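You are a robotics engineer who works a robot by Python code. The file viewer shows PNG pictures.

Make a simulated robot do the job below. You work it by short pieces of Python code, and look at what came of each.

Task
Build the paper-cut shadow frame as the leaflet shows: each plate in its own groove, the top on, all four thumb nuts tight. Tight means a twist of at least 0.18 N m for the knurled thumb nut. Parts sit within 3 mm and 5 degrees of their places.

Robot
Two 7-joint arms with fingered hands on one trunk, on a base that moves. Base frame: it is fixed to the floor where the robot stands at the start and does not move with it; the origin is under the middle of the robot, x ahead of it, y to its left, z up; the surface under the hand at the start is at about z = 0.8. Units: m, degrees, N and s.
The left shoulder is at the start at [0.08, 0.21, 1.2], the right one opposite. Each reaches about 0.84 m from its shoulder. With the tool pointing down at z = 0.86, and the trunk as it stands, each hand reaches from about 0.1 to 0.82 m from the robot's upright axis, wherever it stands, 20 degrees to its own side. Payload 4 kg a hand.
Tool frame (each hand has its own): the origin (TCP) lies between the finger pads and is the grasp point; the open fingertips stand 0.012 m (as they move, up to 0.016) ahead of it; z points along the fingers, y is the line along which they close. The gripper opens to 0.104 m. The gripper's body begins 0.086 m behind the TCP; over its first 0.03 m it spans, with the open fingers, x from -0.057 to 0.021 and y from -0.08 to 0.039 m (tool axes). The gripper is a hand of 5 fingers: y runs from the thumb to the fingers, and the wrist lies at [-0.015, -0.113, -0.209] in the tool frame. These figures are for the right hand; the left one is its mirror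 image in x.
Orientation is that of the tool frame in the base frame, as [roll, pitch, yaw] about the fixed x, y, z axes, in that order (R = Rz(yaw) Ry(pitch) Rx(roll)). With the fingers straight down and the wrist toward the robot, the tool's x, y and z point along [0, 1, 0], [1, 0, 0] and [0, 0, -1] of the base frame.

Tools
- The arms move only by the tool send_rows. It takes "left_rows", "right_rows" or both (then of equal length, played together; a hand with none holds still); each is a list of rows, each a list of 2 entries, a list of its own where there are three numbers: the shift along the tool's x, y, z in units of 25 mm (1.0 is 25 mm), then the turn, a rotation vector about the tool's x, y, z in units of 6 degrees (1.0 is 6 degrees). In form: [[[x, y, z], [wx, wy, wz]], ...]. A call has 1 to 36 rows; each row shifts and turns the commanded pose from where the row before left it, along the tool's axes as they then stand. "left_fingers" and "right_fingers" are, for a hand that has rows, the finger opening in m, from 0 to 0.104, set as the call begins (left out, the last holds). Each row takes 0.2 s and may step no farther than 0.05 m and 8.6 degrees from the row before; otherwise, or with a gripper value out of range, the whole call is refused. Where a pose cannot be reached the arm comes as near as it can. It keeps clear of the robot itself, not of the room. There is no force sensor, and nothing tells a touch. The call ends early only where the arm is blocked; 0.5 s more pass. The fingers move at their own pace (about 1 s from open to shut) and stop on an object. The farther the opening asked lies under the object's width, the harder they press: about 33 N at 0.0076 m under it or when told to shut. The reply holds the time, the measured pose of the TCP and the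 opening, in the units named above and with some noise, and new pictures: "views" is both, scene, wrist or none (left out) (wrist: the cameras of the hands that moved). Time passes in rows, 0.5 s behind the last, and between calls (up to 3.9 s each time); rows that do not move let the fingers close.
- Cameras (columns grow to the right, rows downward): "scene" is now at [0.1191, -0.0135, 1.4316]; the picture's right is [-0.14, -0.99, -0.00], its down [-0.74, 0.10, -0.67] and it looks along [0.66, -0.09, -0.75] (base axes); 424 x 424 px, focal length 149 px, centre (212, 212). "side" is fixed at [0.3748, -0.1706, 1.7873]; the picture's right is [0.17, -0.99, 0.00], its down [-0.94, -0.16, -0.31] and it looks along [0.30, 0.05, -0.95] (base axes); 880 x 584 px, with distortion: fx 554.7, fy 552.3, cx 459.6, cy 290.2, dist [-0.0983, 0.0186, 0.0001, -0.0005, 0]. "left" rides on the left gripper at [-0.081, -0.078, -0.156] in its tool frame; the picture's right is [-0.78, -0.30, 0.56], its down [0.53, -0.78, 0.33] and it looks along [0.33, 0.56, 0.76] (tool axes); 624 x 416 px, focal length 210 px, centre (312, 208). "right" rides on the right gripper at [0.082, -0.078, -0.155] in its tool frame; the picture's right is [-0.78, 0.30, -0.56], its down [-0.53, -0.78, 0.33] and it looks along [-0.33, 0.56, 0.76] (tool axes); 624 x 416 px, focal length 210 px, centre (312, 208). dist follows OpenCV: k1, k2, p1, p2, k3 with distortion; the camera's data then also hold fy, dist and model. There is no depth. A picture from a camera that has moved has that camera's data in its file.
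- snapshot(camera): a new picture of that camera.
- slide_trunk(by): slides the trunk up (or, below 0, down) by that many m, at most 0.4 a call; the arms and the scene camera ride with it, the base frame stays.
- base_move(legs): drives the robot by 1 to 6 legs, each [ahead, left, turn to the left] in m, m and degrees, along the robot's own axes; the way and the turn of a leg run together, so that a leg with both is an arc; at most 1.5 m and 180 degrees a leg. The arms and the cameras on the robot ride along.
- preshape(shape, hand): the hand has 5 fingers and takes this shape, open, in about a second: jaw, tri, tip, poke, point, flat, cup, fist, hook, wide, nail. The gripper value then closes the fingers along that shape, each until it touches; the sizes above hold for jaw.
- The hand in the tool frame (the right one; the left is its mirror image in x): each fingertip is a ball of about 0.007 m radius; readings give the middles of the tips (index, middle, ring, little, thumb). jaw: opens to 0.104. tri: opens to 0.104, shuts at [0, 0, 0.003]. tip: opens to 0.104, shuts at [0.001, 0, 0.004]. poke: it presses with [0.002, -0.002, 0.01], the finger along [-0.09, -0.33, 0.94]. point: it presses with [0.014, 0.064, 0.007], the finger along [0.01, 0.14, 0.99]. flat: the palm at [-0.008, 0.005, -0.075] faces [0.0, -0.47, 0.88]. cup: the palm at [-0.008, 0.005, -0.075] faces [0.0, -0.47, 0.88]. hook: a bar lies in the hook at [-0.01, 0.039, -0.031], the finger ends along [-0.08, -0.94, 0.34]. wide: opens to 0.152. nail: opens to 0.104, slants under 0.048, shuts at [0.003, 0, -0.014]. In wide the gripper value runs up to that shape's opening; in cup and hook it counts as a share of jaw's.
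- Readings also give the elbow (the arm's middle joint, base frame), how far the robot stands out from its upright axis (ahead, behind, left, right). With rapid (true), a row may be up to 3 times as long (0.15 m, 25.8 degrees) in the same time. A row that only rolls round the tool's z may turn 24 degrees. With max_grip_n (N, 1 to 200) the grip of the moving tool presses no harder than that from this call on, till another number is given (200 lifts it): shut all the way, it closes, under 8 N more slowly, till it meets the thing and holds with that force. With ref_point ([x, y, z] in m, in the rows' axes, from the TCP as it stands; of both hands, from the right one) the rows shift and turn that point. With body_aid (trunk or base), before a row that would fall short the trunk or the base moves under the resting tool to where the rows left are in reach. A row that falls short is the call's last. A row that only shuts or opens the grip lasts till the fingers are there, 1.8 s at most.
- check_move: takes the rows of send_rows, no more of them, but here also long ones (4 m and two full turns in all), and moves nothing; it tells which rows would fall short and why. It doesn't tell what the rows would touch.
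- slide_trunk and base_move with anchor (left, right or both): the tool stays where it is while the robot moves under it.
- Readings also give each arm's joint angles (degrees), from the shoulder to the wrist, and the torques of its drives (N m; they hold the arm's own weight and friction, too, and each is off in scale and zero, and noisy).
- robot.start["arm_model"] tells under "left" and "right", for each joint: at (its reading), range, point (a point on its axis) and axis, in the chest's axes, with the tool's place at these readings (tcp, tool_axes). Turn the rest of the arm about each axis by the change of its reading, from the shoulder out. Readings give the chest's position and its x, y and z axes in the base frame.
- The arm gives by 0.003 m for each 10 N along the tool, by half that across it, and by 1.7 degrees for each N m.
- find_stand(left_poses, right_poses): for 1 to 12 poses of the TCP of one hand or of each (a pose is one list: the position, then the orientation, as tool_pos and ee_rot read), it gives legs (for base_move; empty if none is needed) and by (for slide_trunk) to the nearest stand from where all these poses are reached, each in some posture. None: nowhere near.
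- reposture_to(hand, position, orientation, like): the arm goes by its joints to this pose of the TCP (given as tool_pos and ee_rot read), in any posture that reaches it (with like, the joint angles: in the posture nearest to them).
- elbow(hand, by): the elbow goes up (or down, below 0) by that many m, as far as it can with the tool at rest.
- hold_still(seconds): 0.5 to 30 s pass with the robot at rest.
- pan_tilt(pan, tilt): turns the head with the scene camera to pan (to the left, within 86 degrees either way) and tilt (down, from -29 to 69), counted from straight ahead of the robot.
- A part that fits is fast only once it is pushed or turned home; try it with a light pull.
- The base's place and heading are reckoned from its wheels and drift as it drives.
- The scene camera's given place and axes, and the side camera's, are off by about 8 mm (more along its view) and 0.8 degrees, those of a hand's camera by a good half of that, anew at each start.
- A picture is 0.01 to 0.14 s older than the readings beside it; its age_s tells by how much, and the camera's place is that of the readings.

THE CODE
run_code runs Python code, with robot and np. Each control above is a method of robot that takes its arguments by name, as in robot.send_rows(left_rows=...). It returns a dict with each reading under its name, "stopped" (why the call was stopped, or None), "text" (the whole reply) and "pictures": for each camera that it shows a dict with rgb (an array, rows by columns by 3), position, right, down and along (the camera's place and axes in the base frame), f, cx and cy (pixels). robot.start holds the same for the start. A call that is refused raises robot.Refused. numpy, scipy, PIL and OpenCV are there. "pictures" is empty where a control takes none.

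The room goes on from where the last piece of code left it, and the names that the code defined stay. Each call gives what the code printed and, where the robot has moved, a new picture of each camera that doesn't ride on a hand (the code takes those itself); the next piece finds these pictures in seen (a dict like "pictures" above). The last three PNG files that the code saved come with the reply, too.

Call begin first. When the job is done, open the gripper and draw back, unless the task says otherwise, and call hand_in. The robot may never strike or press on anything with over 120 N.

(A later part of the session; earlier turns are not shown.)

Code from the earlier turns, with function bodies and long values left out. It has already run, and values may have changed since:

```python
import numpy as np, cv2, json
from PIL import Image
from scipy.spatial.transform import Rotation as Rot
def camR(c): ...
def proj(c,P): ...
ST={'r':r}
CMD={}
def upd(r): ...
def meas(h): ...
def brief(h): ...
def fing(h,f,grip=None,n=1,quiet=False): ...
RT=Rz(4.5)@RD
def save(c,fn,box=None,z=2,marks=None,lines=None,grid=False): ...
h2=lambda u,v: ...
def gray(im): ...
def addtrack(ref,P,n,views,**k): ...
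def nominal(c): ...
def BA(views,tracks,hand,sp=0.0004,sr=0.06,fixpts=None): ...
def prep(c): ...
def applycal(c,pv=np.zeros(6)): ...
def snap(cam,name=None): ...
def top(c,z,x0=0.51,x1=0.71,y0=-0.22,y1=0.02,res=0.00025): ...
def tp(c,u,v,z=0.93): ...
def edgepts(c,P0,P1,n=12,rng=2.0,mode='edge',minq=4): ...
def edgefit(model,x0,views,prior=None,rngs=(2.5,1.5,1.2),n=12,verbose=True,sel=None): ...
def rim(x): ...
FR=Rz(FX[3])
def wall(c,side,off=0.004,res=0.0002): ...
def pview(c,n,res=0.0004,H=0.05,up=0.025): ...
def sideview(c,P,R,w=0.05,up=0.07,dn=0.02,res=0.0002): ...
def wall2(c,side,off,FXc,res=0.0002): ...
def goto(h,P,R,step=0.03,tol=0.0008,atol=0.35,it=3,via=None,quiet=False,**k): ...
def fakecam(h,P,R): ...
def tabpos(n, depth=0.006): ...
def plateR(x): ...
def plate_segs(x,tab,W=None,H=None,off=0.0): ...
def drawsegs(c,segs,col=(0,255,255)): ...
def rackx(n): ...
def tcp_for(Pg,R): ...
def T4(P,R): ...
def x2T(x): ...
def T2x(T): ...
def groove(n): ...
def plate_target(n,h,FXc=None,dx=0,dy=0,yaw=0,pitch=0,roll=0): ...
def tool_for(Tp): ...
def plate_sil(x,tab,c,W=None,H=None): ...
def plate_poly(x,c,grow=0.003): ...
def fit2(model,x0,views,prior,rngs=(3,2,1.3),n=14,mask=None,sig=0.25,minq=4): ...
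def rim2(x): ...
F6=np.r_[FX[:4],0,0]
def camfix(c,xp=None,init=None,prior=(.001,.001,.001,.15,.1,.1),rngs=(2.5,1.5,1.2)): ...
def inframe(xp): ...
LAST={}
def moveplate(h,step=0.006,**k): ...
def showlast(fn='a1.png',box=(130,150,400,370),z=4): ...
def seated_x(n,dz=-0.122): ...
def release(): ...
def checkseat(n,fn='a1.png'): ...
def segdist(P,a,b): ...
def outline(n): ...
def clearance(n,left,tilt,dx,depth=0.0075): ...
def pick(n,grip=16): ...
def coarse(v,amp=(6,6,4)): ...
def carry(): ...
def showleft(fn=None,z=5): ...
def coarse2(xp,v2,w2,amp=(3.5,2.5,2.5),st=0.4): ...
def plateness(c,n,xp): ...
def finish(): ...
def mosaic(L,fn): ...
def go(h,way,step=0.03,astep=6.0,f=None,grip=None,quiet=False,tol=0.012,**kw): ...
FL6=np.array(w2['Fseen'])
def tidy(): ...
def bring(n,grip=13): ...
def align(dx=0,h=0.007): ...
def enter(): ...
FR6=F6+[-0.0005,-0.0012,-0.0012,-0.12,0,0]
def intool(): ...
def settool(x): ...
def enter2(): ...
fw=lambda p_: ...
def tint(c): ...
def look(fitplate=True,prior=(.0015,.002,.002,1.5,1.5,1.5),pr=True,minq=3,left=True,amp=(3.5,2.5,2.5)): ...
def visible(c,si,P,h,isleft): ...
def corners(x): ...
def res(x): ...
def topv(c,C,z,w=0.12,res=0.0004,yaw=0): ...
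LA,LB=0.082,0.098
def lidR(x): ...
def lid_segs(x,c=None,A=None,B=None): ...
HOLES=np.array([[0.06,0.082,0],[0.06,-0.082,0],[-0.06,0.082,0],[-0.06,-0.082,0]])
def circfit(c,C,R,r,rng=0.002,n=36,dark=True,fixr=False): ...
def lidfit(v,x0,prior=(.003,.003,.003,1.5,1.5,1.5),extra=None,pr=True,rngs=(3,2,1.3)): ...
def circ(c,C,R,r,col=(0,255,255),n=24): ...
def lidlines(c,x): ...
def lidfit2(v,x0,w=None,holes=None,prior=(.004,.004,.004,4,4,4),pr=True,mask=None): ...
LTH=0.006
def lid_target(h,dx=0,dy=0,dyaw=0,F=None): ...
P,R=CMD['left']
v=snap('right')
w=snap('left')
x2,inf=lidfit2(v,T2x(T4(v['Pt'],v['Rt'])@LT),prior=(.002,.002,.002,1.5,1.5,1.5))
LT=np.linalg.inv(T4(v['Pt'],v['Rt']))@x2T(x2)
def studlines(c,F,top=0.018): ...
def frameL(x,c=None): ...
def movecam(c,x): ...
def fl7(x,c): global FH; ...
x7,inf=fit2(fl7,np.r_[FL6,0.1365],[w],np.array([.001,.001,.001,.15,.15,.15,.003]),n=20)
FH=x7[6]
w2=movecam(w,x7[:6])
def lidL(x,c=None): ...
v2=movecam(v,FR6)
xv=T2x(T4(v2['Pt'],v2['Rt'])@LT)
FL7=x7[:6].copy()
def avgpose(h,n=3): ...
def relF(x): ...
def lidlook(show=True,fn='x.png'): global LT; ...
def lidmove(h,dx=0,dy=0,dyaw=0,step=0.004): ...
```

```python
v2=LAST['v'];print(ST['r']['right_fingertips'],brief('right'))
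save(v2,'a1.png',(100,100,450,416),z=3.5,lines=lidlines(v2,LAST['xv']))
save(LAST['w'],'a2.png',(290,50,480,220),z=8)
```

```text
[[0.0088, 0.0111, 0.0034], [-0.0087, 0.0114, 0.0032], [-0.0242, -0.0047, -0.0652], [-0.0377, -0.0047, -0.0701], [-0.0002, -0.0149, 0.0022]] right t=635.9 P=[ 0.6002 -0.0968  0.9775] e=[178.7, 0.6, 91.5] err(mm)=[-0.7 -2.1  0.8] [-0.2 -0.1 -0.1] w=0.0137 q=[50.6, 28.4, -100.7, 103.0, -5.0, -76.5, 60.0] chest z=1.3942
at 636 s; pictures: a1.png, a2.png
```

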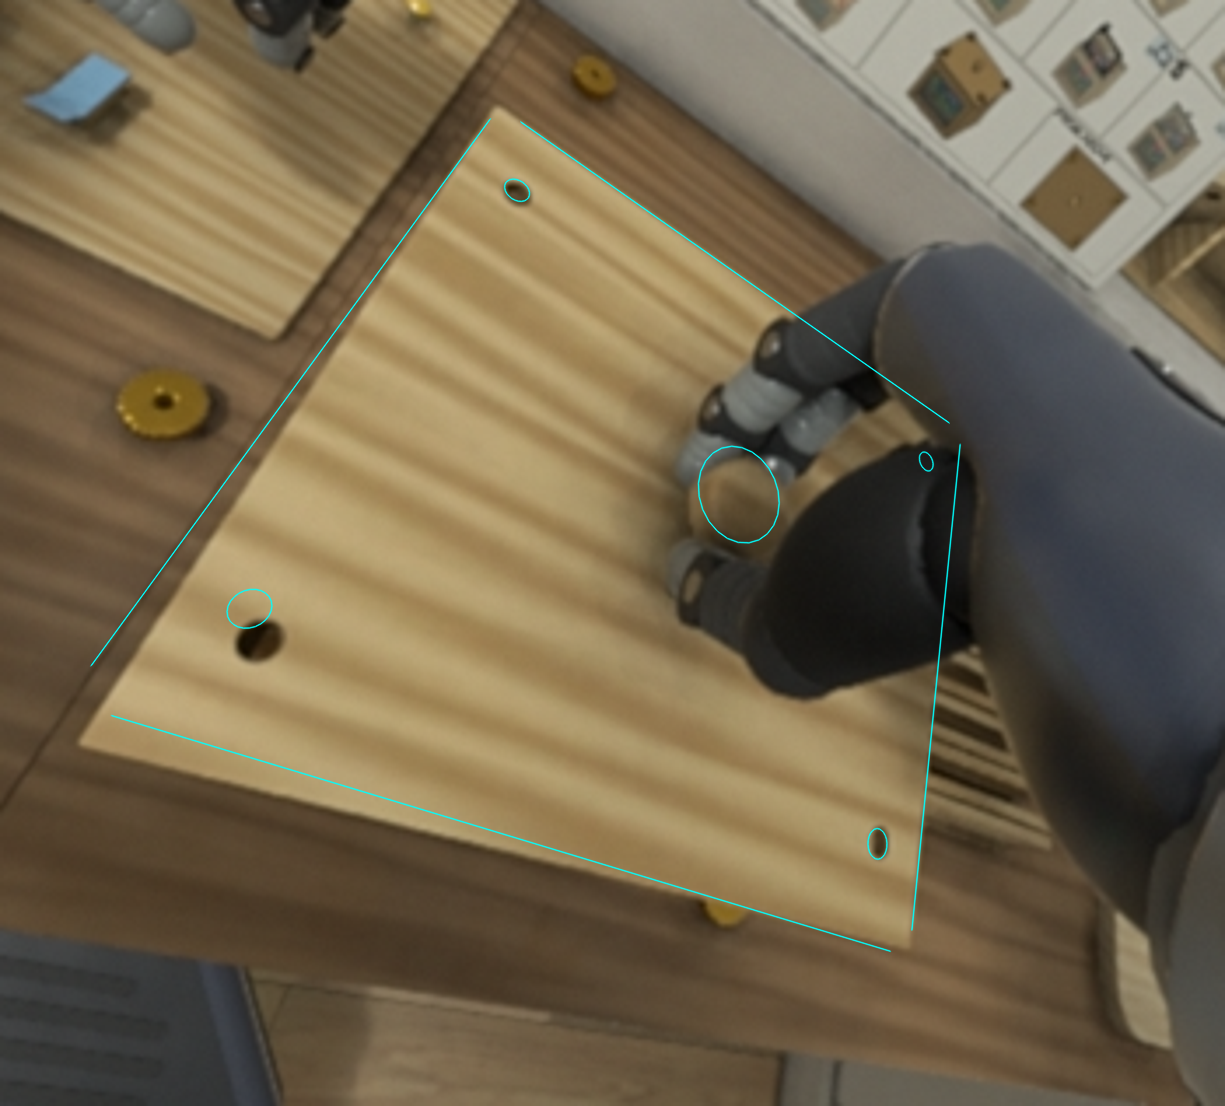

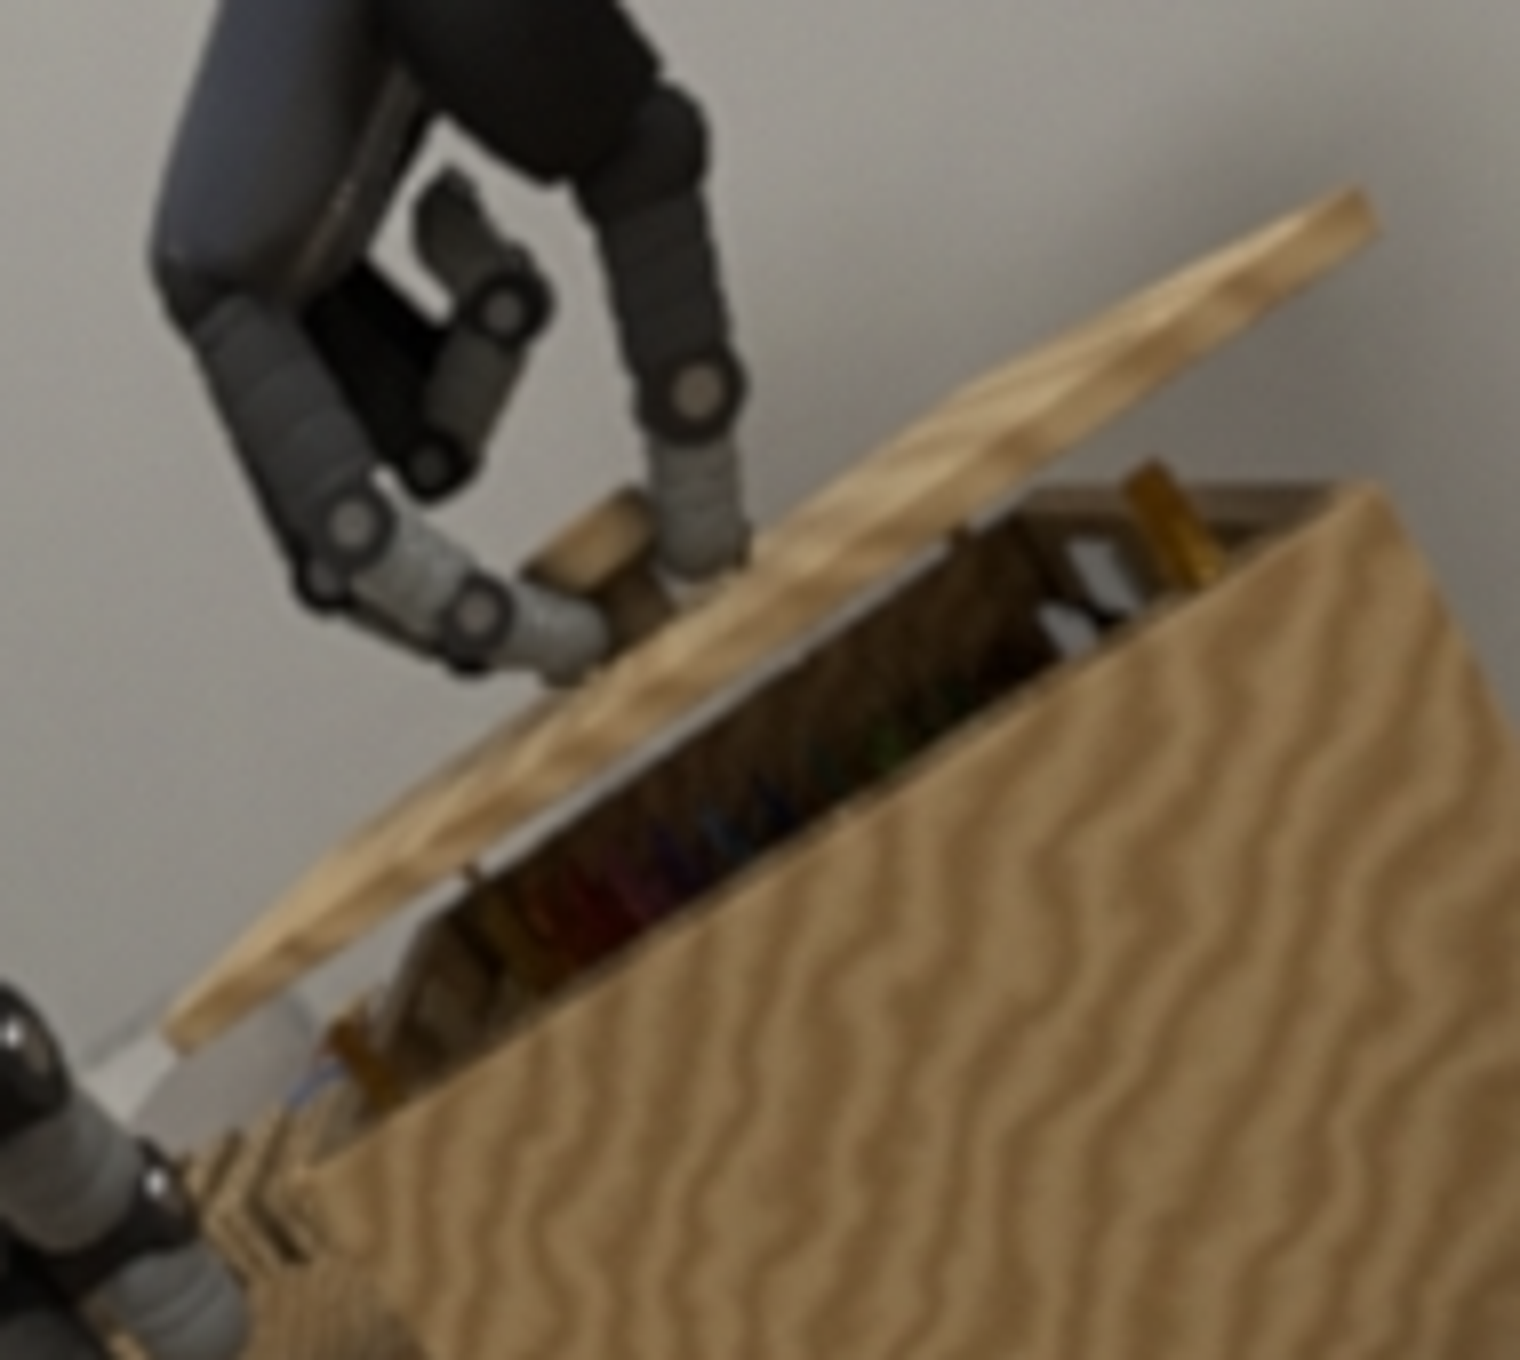

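```python
def findholes(v,x,win=14):
    out=[];g=cv2.GaussianBlur(v['rgb'].astype(np.float32).mean(2),(0,0),1.2)-cv2.GaussianBlur(v['rgb'].astype(np.float32).mean(2),(0,0),5)
    for i in (0,2,3):
        uv=proj(v,x[:3]+lidR(x)@HOLES[i])[0];w_=win if i==2 else 7;x0,y0=(uv-w_).astype(int);s=g[y0:y0+2*w_,x0:x0+2*w_]
        if i==2: s=(cv2.GaussianBlur(v['rgb'].astype(np.float32).mean(2),(0,0),4))[y0:y0+2*w_,x0:x0+2*w_]
        j=np.unravel_index(s.argmin(),s.shape);out.append((v,i,(x0+j[1]+.5,y0+j[0]+.5)))
    return out
def lidtool(v,LT0):
    x0=T2x(T4(v['Pt'],v['Rt'])@LT0);best=None
    x,inf=lidfit2(v,x0,prior=(.002,.002,.002,1.5,1.5,1.5),pr=False);best=(inf['inl'],x,inf)
    if inf['inl']<62:
        for dy in (-3,-1.5,1.5,3):
            for dr in (-2,0,2):
                x,inf=lidfit2(v,x0+[0,0,0,dy,0,dr],prior=(.003,.003,.003,3,3,3),pr=False)
                if inf['inl']>best[0]: best=(inf['inl'],x,inf)
                if best[0]>=66: break
            if best[0]>=66: break
    return np.linalg.inv(T4(v['Pt'],v['Rt']))@x2T(best[1]),best[2]
v=snap('right');x2,inf=lidfit2(v,T2x(T4(v['Pt'],v['Rt'])@LT),holes=[(v,0,(100+517/3.5,100+190/3.5)),(v,2,(100+260/3.5,100+640/3.5)),(v,3,(100+877/3.5,100+842/3.5))])
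LT=np.linalg.inv(T4(v['Pt'],v['Rt']))@x2T(x2);print(T2x(LT).round(4),relF(T2x(movecam(v,FR6)['D']@x2T(x2))))
for k in range(3):
    upd(robot.hold_still(seconds=1));v=snap('right');LT,inf=lidtool(v,LT);print(T2x(LT).round(4),inf['inl'],ST['r']['right_fingertips'])
```

```text
lid [ 0.6019 -0.0971  0.9658  6.3094 -1.01    1.742 ] 70 71 sd [0.08 0.07 0.24 0.05 0.35 0.3 ]
[  -0.0002    0.0015    0.0116   85.1813   -0.2571 -177.5997] [-1.44 -2.3  23.31  2.02 -1.01  1.74]
[  -0.0002    0.0015    0.0116   85.1891   -0.2476 -177.5547] 70 [[0.0088, 0.0111, 0.0034], [-0.0087, 0.0114, 0.0032], [-0.0242, -0.0047, -0.0652], [-0.0377, -0.0047, -0.0701], [-0.0002, -0.0149, 0.0022]]
[   0.        0.0016    0.0116   86.4461    0.0639 -177.6527] 68 [[0.0088, 0.0111, 0.0034], [-0.0087, 0.0114, 0.0032], [-0.0242, -0.0047, -0.0652], [-0.0377, -0.0047, -0.0701], [0.0007, -0.0138, 0.0021]]
[   0.        0.0017    0.0116   86.7692   -0.0134 -177.4748] 69 [[0.0088, 0.0111, 0.0034], [-0.0087, 0.0114, 0.0032], [-0.0242, -0.0047, -0.0652], [-0.0377, -0.0047, -0.0701], [0.0007, -0.0138, 0.0021]]
at 639 s; pictures: scene, side
```

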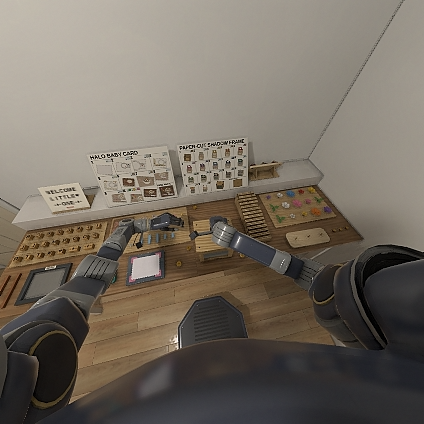

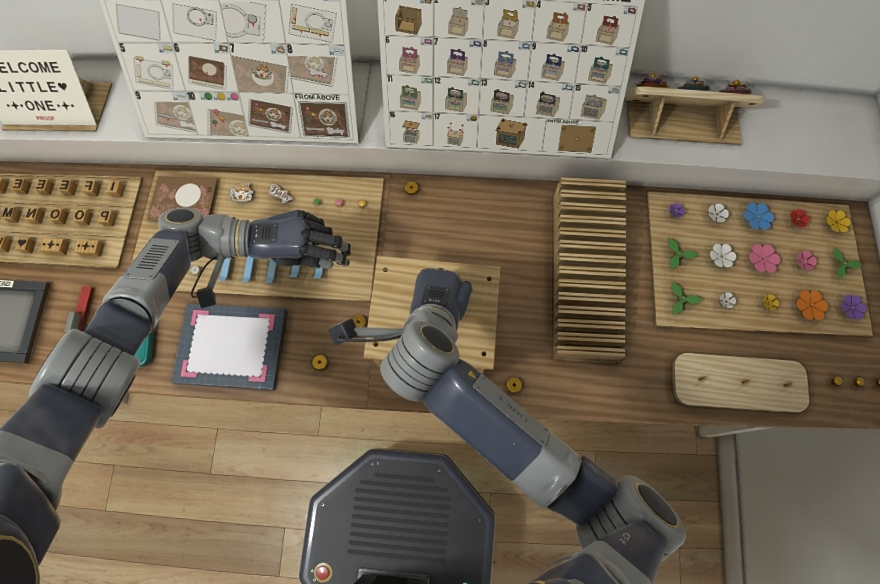

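```python
print([k for k in ST['r'].keys()])
for k in range(8):
    upd(robot.hold_still(seconds=1));v=snap('right');LT,inf=lidtool(v,LT);print(T2x(LT).round(4),inf['inl'],ST['r']['right_fingertips'][0:2],ST['r']['right_fingertips'][4],brief('right').split('w=')[1][:6])
```

```text
['stopped', 'text', 'time', 'left_tool_pos', 'left_ee_rot', 'left_gripper_width', 'left_shape', 'left_fingertips', 'left_joint angles', 'left_joint torques', 'left_elbow', 'right_tool_pos', 'right_ee_rot', 'right_gripper_width', 'right_shape', 'right_fingertips', 'right_joint angles', 'right_joint torques', 'right_elbow', 'trunk travel left (down, up)', 'robot x, y, heading', 'stands out', 'chest position', 'chest axes', 'head pan, tilt', 'pictures']
[   0.        0.0016    0.0116   86.8365    0.0479 -177.5237] 69 [[0.0088, 0.0111, 0.0034], [-0.0087, 0.0114, 0.0032]] [0.0007, -0.0138, 0.0021] 0.0136
[   0.0001    0.0017    0.0116   86.8589   -0.0151 -177.4253] 68 [[0.0088, 0.0111, 0.0034], [-0.0087, 0.0114, 0.0032]] [0.0007, -0.0138, 0.0021] 0.0136
[  -0.0006    0.0014    0.0114   87.6991   -0.4736 -177.6894] 71 [[0.0088, 0.0111, 0.0034], [-0.0088, 0.0111, 0.0029]] [0.0004, -0.0152, 0.0016] 0.0142
[  -0.0006    0.0014    0.0114   87.719    -0.5173 -177.6566] 72 [[0.0088, 0.0111, 0.0034], [-0.0088, 0.0111, 0.0029]] [0.0004, -0.0152, 0.0016] 0.0142
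[  -0.0006    0.0014    0.0114   87.7456   -0.5516 -177.6048] 72 [[0.0088, 0.0111, 0.0034], [-0.0088, 0.0111, 0.0029]] [0.0004, -0.0152, 0.0016] 0.0142
[  -0.0007    0.0015    0.0115   85.8113   -0.0493 -177.4818] 69 [[0.0085, 0.0103, 0.0032], [-0.0088, 0.0111, 0.0029]] [0.0003, -0.0157, 0.0019] 0.0143
[  -0.0007    0.0015    0.0115   85.7841   -0.033  -177.4545] 70 [[0.0085, 0.0103, 0.0032], [-0.0088, 0.0111, 0.0029]] [0.0003, -0.0157, 0.0019] 0.0143
[  -0.0007    0.0015    0.0116   85.7657    0.0221 -177.477 ] 69 [[0.0085, 0.0103, 0.0032], [-0.0088, 0.0111, 0.0029]] [0.0003, -0.0157, 0.0019] 0.0143
at 647 s; pictures: scene, side
```

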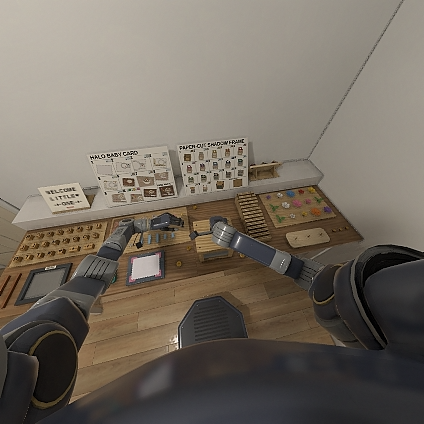

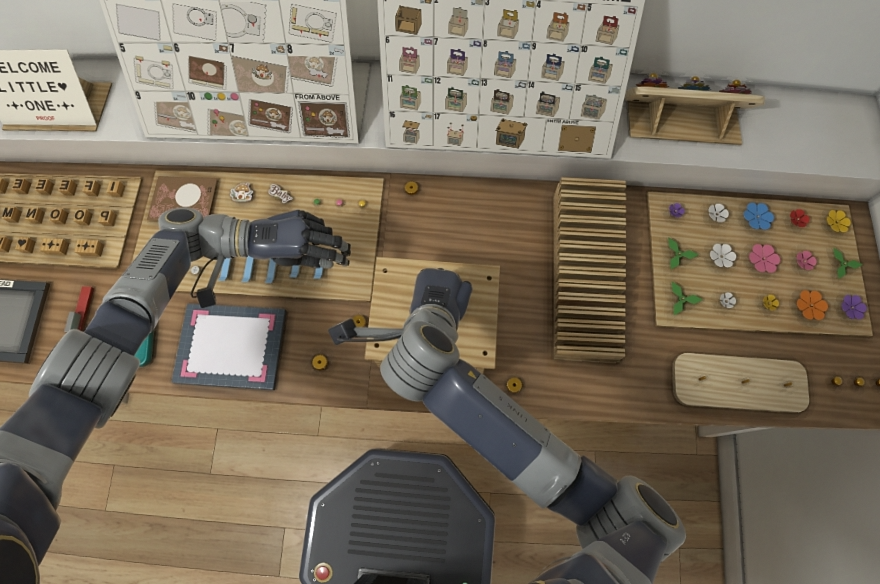

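```python
def holeerr(x):
    return np.array([(FR.T@(x[:3]+lidR(x)@(h-[0,0,LTH])-fw(h+[0,0,0.016]))) for h in HOLES])*1000
def lidq(left=False):
    global LT
    v=snap('right');LT,inf=lidtool(v,LT);v2=movecam(v,FR6);xv=T2x(T4(v2['Pt'],v2['Rt'])@LT);LAST.update(v=v2,xv=xv,inf=inf)
    e=holeerr(xv);print('t',ST['r']['time'],'rel',relF(xv),'yaw in tool',T2x(LT)[3].round(2),inf['inl'],'maxerr',np.linalg.norm(e[:,:2],axis=1).max().round(2),'gap',e[:,2].round(1))
    if left:
        w=snap('left');h=relF(xv)[2]/1000
        xf,i2=fit2(lambda x,c:frameL(x)[:4],FL7,[w],np.array([.001,.001,.001,.1,.1,.1]),n=20,mask=(lambda c,si,uv:si!=0) if h<0.012 else None);w2=movecam(w,xf)
        xw,i3=fit2(lambda x,c:lidL(x)[1:],xv,[w2],np.array([.001,.0007,.001,.15,.3,.3]),n=8,rngs=(2,1.5,1.2));LAST.update(w=w2,xw=xw);print('      left',relF(xw),i3['inl'])
    return e
def holepic(z=16):
    v2=LAST['v'];xv=LAST['xv'];Rl=lidR(xv);H2=xv[:3]+Rl@HOLES[2];S2=fw(HOLES[2]+[0,0,0.016]);uv=proj(v2,H2)[0];b=(*(uv-12),*(uv+12))
    A=save(v2,None,b,z=z,lines=circ(v2,H2,Rl,0.0035)+circ(v2,H2-Rl[:,2]*LTH,Rl,0.0035,(0,255,0))+circ(v2,S2,FR,0.0025,(255,0,255)))
    A0=save(v2,None,b,z=z);A0=np.clip(255*(A0/255.)**0.6*1.3,0,255).astype(np.uint8)
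    return np.vstack([A,A0])
def leftpic(z=6):
    w2=LAST['w'];return save(w2,None,(290,70,480,220),z=z,lines=drawsegs(w2,lidL(LAST['xw']))+studlines(w2,F6,0.016))
pics=[];lidq()
for k in range(4):
    lidmove(0.021 if k==0 else 0.0195);lidq(True);pics.append(holepic())
mosaic(pics,'a1.png');Image.fromarray(leftpic()).save('a2.png')
```

```text
t 646.9 rel [-1.2  -2.7  23.34  1.49 -1.25  1.88] yaw in tool 85.77 70 maxerr 5.25 gap [11.3  6.   8.7  3.4]
t 647.7 rel [-0.08 -0.31 20.31 -0.63  0.2   0.23] yaw in tool 86.56 70 maxerr 1.37 gap [4.4 3.8 4.8 4.2]
      left [ 0.26 -0.32 19.54 -0.63  0.29  0.11] 13
t 648.3 rel [ 0.84 -0.25 18.6  -0.32 -0.11 -0.31] yaw in tool 86.58 69 maxerr 1.45 gap [2.3 3.2 2.  2.9]
      left [ 0.26 -0.14 18.47 -0.3   0.   -0.33] 15
t 648.7 rel [ 0.05 -0.31 20.47  0.14  0.07  0.32] yaw in tool 86.59 68 maxerr 0.49 gap [4.9 3.9 5.  4.1]
      left [-0.7  -0.11 19.44  0.16  0.16  0.16] 14
t 649.4 rel [-1.14 -0.09 19.45  0.18  0.22 -0.22] yaw in tool 86.59 68 maxerr 1.45 gap [2.9 3.5 3.4 4. ]
      left [-0.79 -0.11 18.7   0.17  0.24 -0.33] 15
at 649 s; pictures: scene, side, a1.png, a2.png
```

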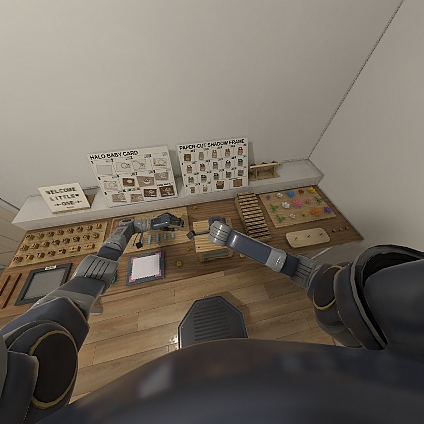

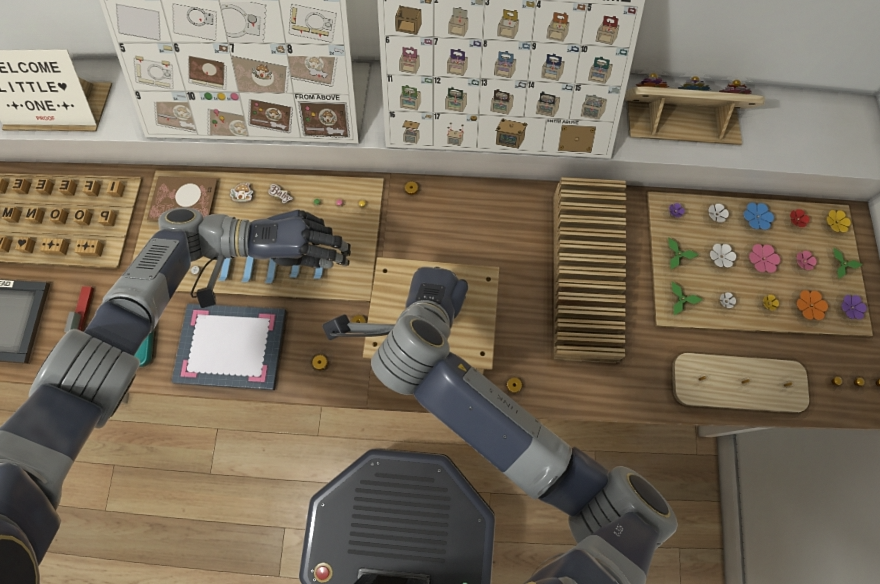

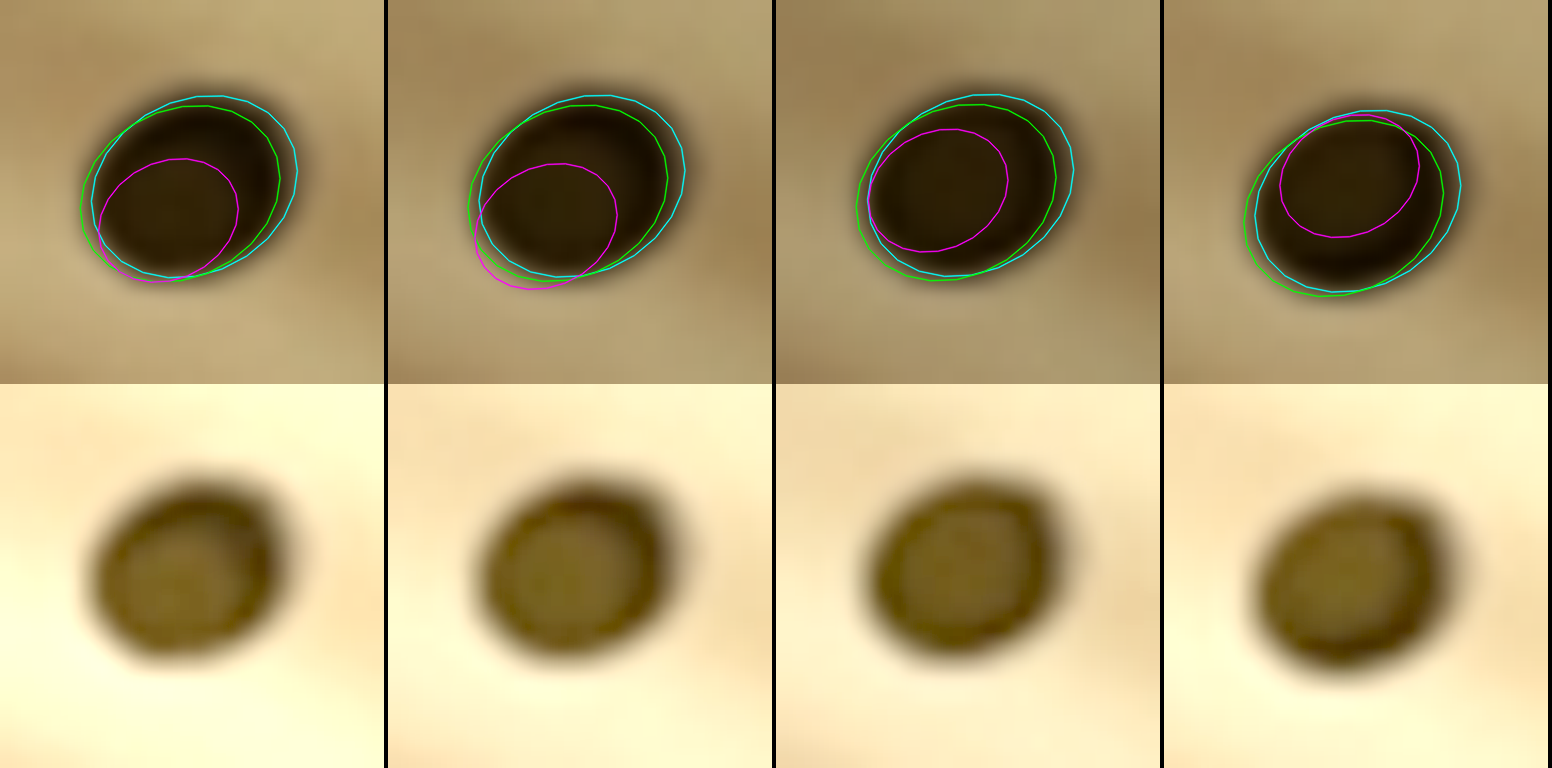

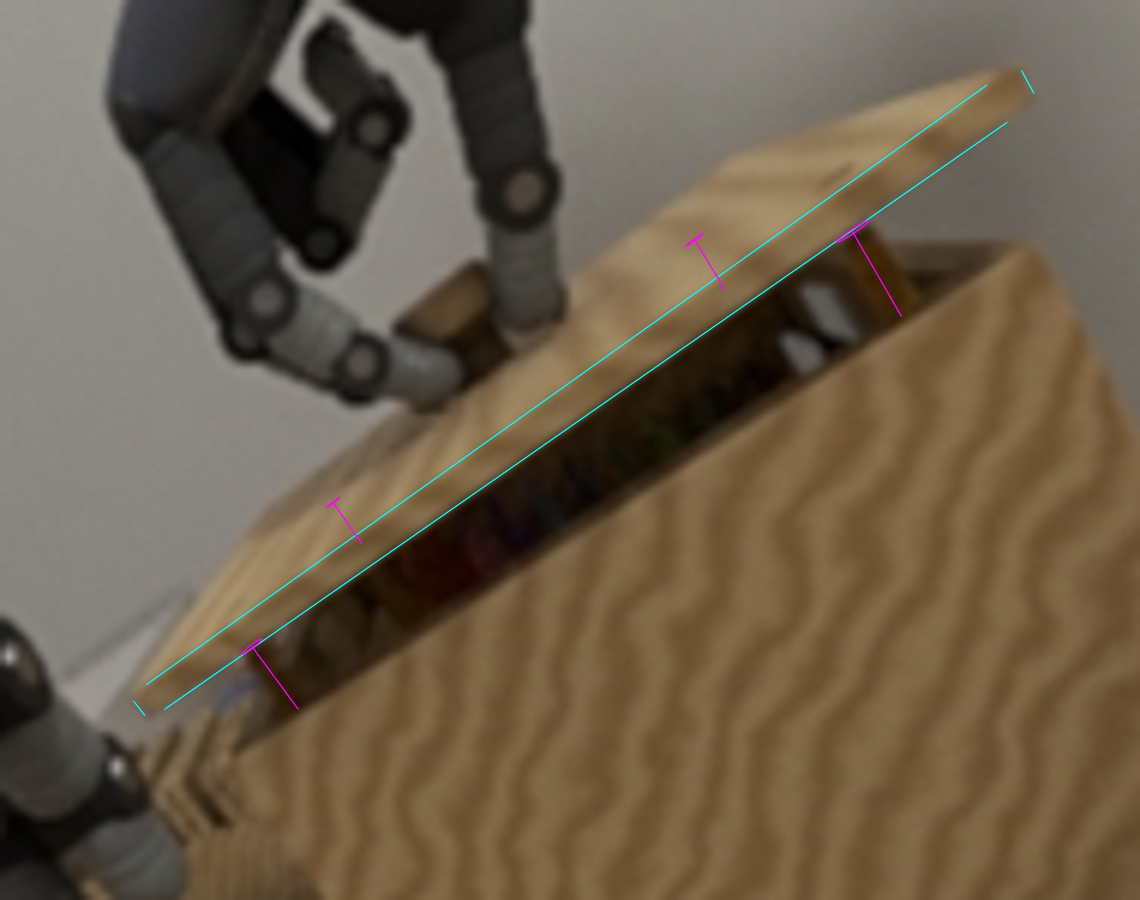

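```python
for k in range(8):
    e=lidq()
    if np.linalg.norm(e[:,:2],axis=1).max()<0.95: break
    P0,R0=LAST['v']['Pt'],LAST['v']['Rt'];P,R=lid_target(0.019,F=F6)
    g=0.75 if np.linalg.norm(e[:,:2],axis=1).max()<2 else 1
    CMD['right']=(P0,R0);go('right',[(P0+(P-P0)*g,Rot.from_rotvec(Rot.from_matrix(R@R0.T).as_rotvec()*g).as_matrix()@R0)],step=0.004,astep=1.5,quiet=True)
else: raise RuntimeError('no')
hh=relF(LAST['xv'])[2]/1000;P,R=CMD['right'];go('right',[(P+[0,0,0.0125-hh],R)],step=0.003,quiet=True)
lidq(True);mosaic([holepic(),leftpic()],'x.png')
```

```text
t 649.4 rel [-1.14 -0.09 19.44  0.18  0.24 -0.21] yaw in tool 86.59 69 maxerr 1.45 gap [2.9 3.5 3.4 4. ]
t 650.1 rel [ 0.11  0.18 20.06 -0.18 -0.2   0.  ] yaw in tool 86.6 69 maxerr 0.54 gap [4.3 4.3 3.9 3.8]
t 651.1 rel [-0.72  0.94 11.05 -0.2  -0.16 -0.01] yaw in tool 86.65 70 maxerr 1.52 gap [-4.8 -4.8 -5.1 -5.1]
      left [ 0.67  0.71 10.67 -0.24 -0.12 -0.08] 13
at 651 s; pictures: scene, side, x.png
```

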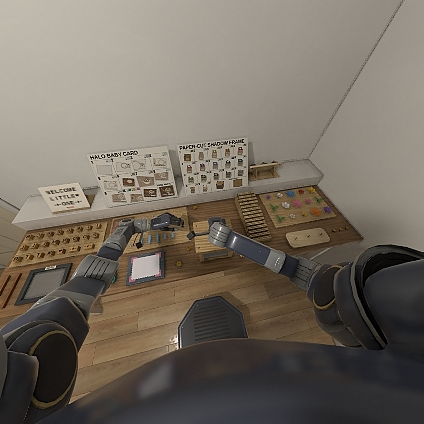

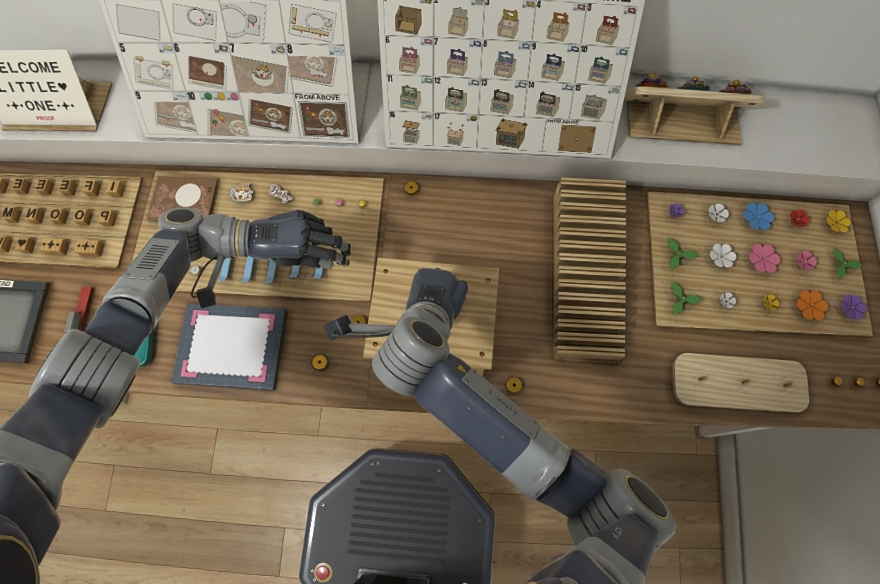

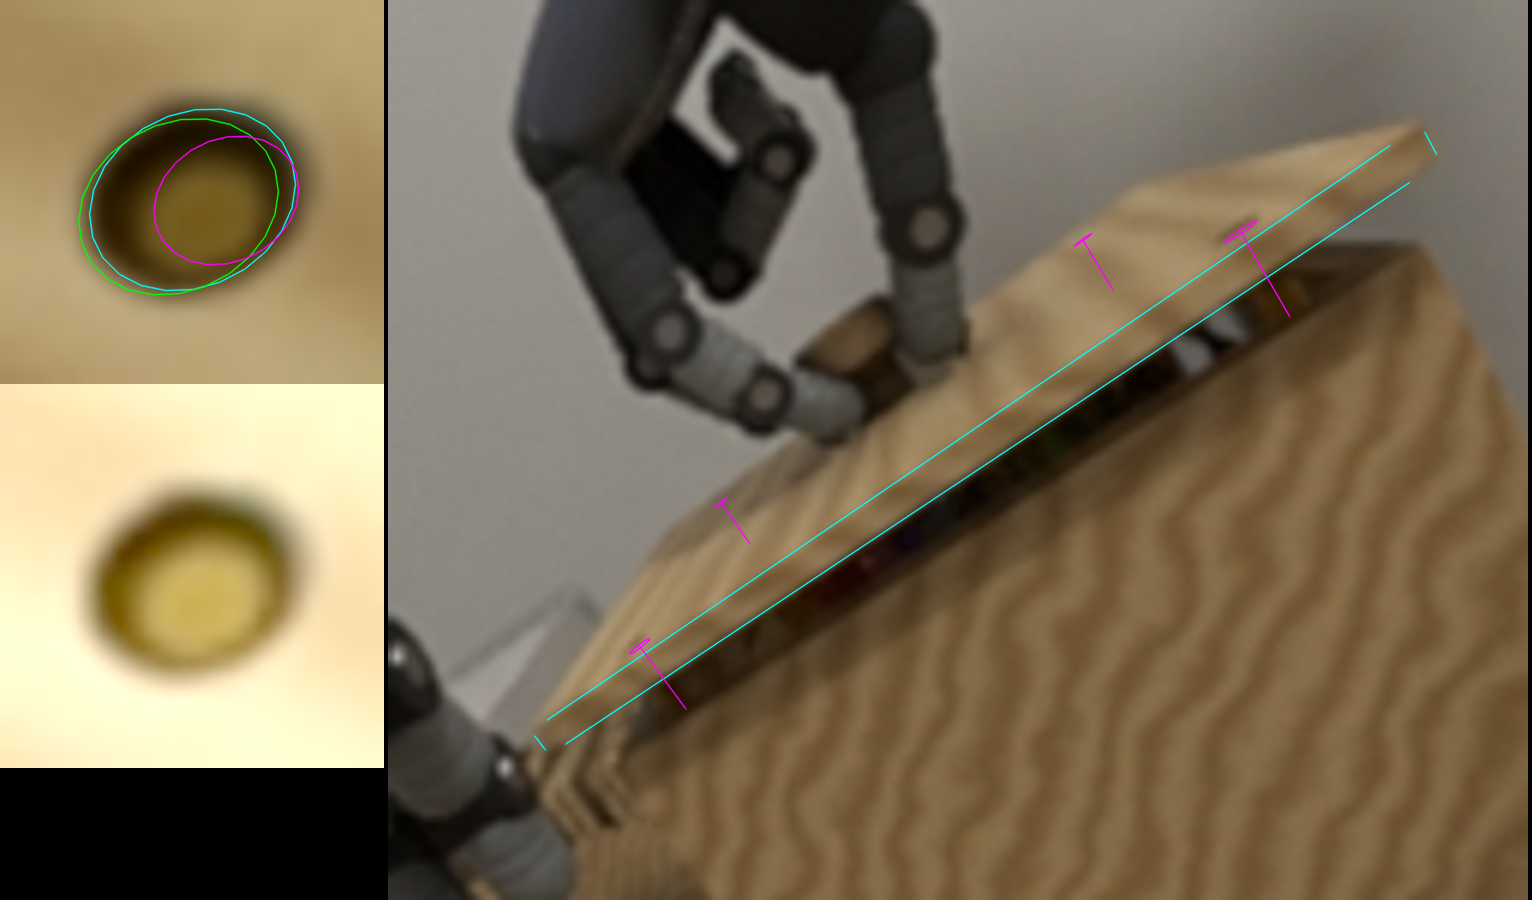

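```python
P,R=CMD['right'];go('right',[(P+FR@np.array([0,-0.0004,-0.005]),R)],step=0.003,quiet=True);lidq()
hh=relF(LAST['xv'])[2]/1000;assert hh<0.008
P,R=CMD['right'];go('right',[(P+[0,0,0.0018-hh],R)],step=0.003,quiet=True);lidq(True)
fing('right',0.045,n=2)
P,R=CMD['right'];go('right',[(P+[0,0,0.012],R,0.004),(P+[0,0,0.05],R,0.015)])
v=snap('right');x2,inf=lidfit2(v,np.r_[FR6[:3]+[0,0,LTH],FR6[3:]],prior=(.002,.002,.002,1,1,1));print(relF(T2x(movecam(v,FR6)['D']@x2T(x2))))
w=snap('left')
mosaic([save(v,None,(100,100,450,416),z=3,lines=lidlines(v,x2)),save(w,None,(290,70,480,220),z=5)],'x.png')
```

```text
t 651.9 rel [ 0.66  1.24  6.05 -0.12 -0.31  0.  ] yaw in tool 86.62 69 maxerr 1.62 gap [ -9.6  -9.6 -10.3 -10.3]
t 652.6 rel [ 0.33 -0.28  2.44 -0.23 -0.24 -0.02] yaw in tool 86.67 67 maxerr 0.85 gap [-13.3 -13.3 -13.8 -13.8]
      left [ 0.38 -0.18  1.39 -0.22 -0.14 -0.18] 16
right t=654.2 P=[ 0.6021 -0.0941  0.9561] e=[179.8, 2.5, 90.8] err(mm)=[ 0.2 -1.2 -1.4] [ 0.  -0.2 -0.2] w=0.0454 q=[46.4, 27.1, -98.3, 98.1, -6.7, -76.2, 60.9] chest z=1.3942 [[0.0095, 0.0295, 0.0048], [-0.0098, 0.0309, 0.0041], [-0.0248, -0.0067, -0.0555], [-0.0359, -0.0077, -0.0624], [0.0003, -0.0306, 0.002]]
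right t=655.8 P=[ 0.6002 -0.0933  1.007 ] e=[179.8, 2.5, 90.8] err(mm)=[-1.7 -0.4 -0.5] [ 0.  -0.2 -0.2] w=0.0454 q=[42.0, 29.9, -91.9, 105.6, -2.8, -85.3, 58.2] chest z=1.3941
lid [ 0.6032 -0.0948  0.9425  3.8258 -0.2699 -0.2327] 69 69 sd [0.08 0.08 0.3  0.06 0.41 0.37]
[-0.02 -0.07  0.05 -0.47 -0.27 -0.23]
at 656 s; pictures: scene, side, x.png
```

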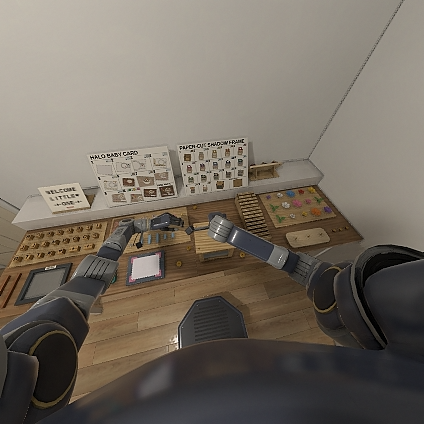

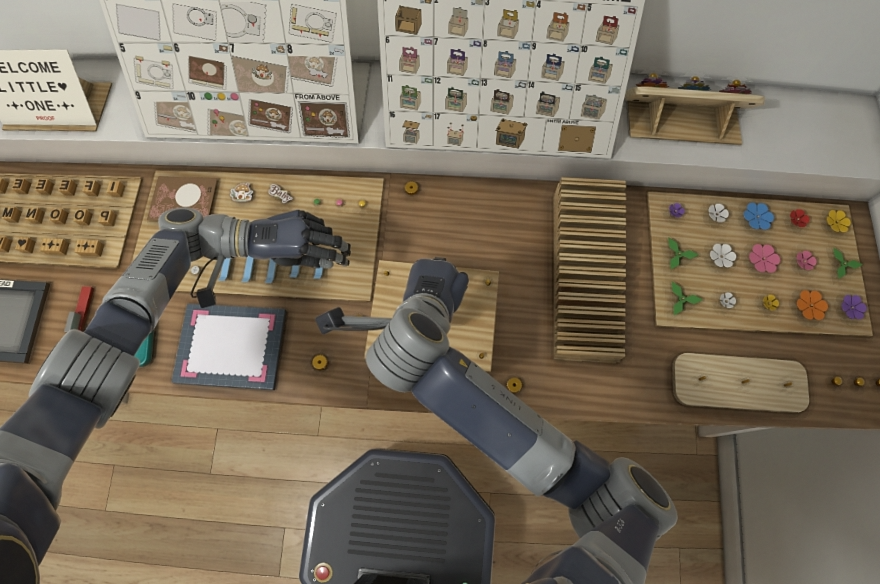

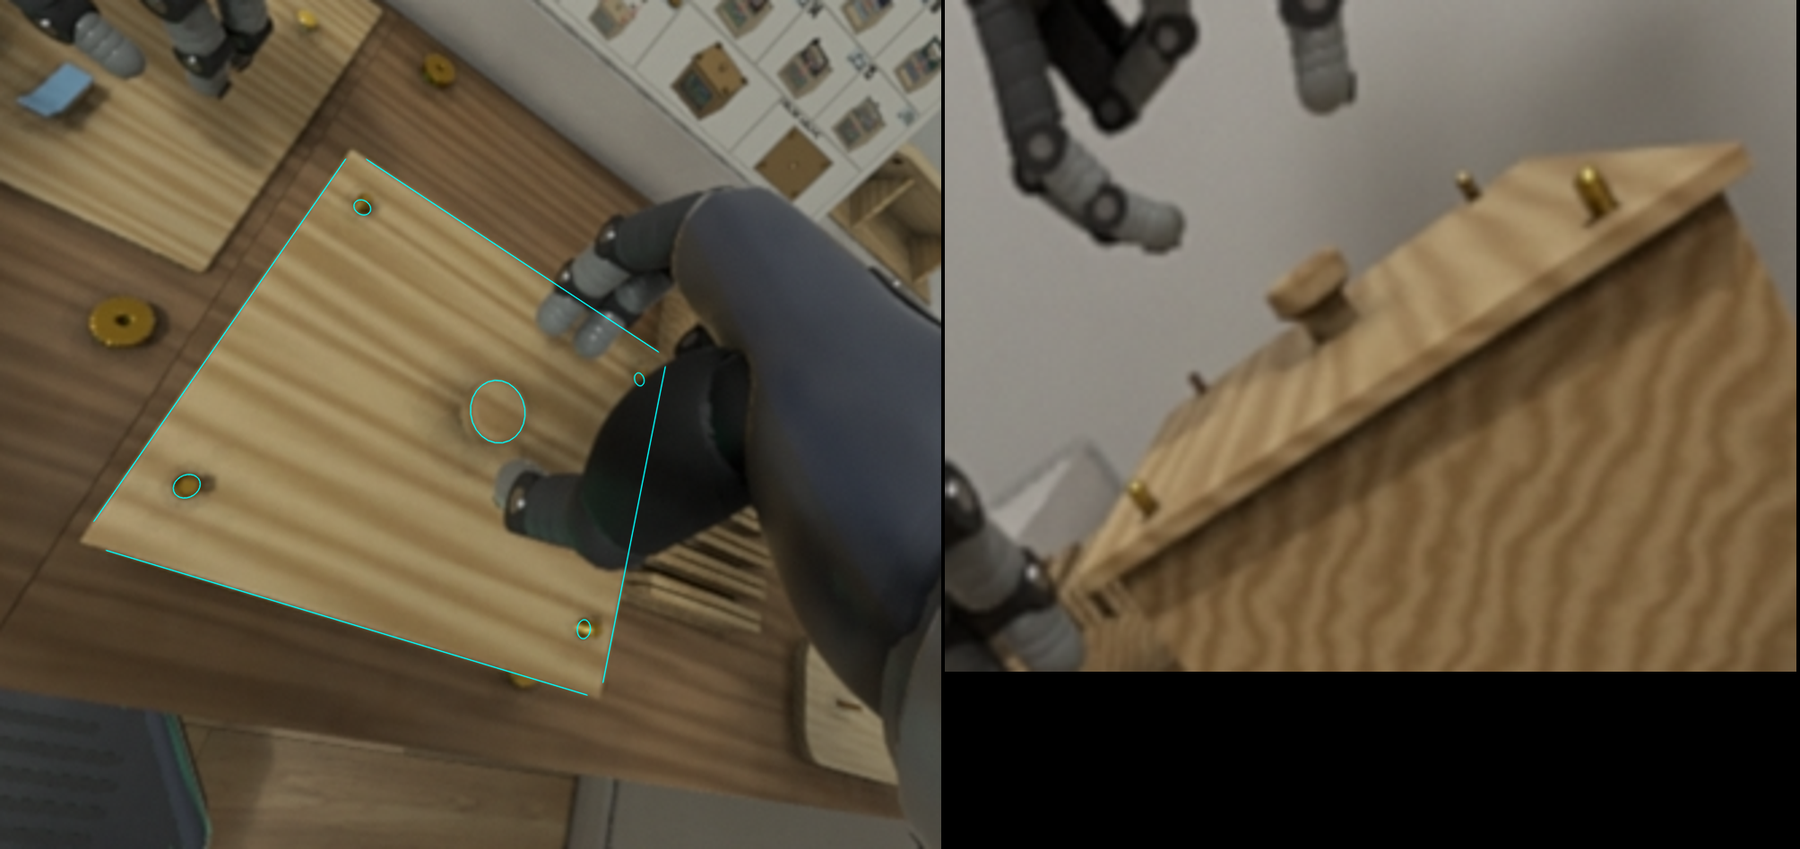

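```python
LIDX=x2.copy()
w=snap('left');w2=movecam(w,FL7)
save(w,'a1.png',(400,250,624,380),z=7)
go('right',[((0.56,-0.05,1.03),RT)],quiet=True);va=snap('right','nutA')
save(va,'a2.png',z=2.5)
```

```text
at 657 s; pictures: scene, side, a1.png, a2.png
```

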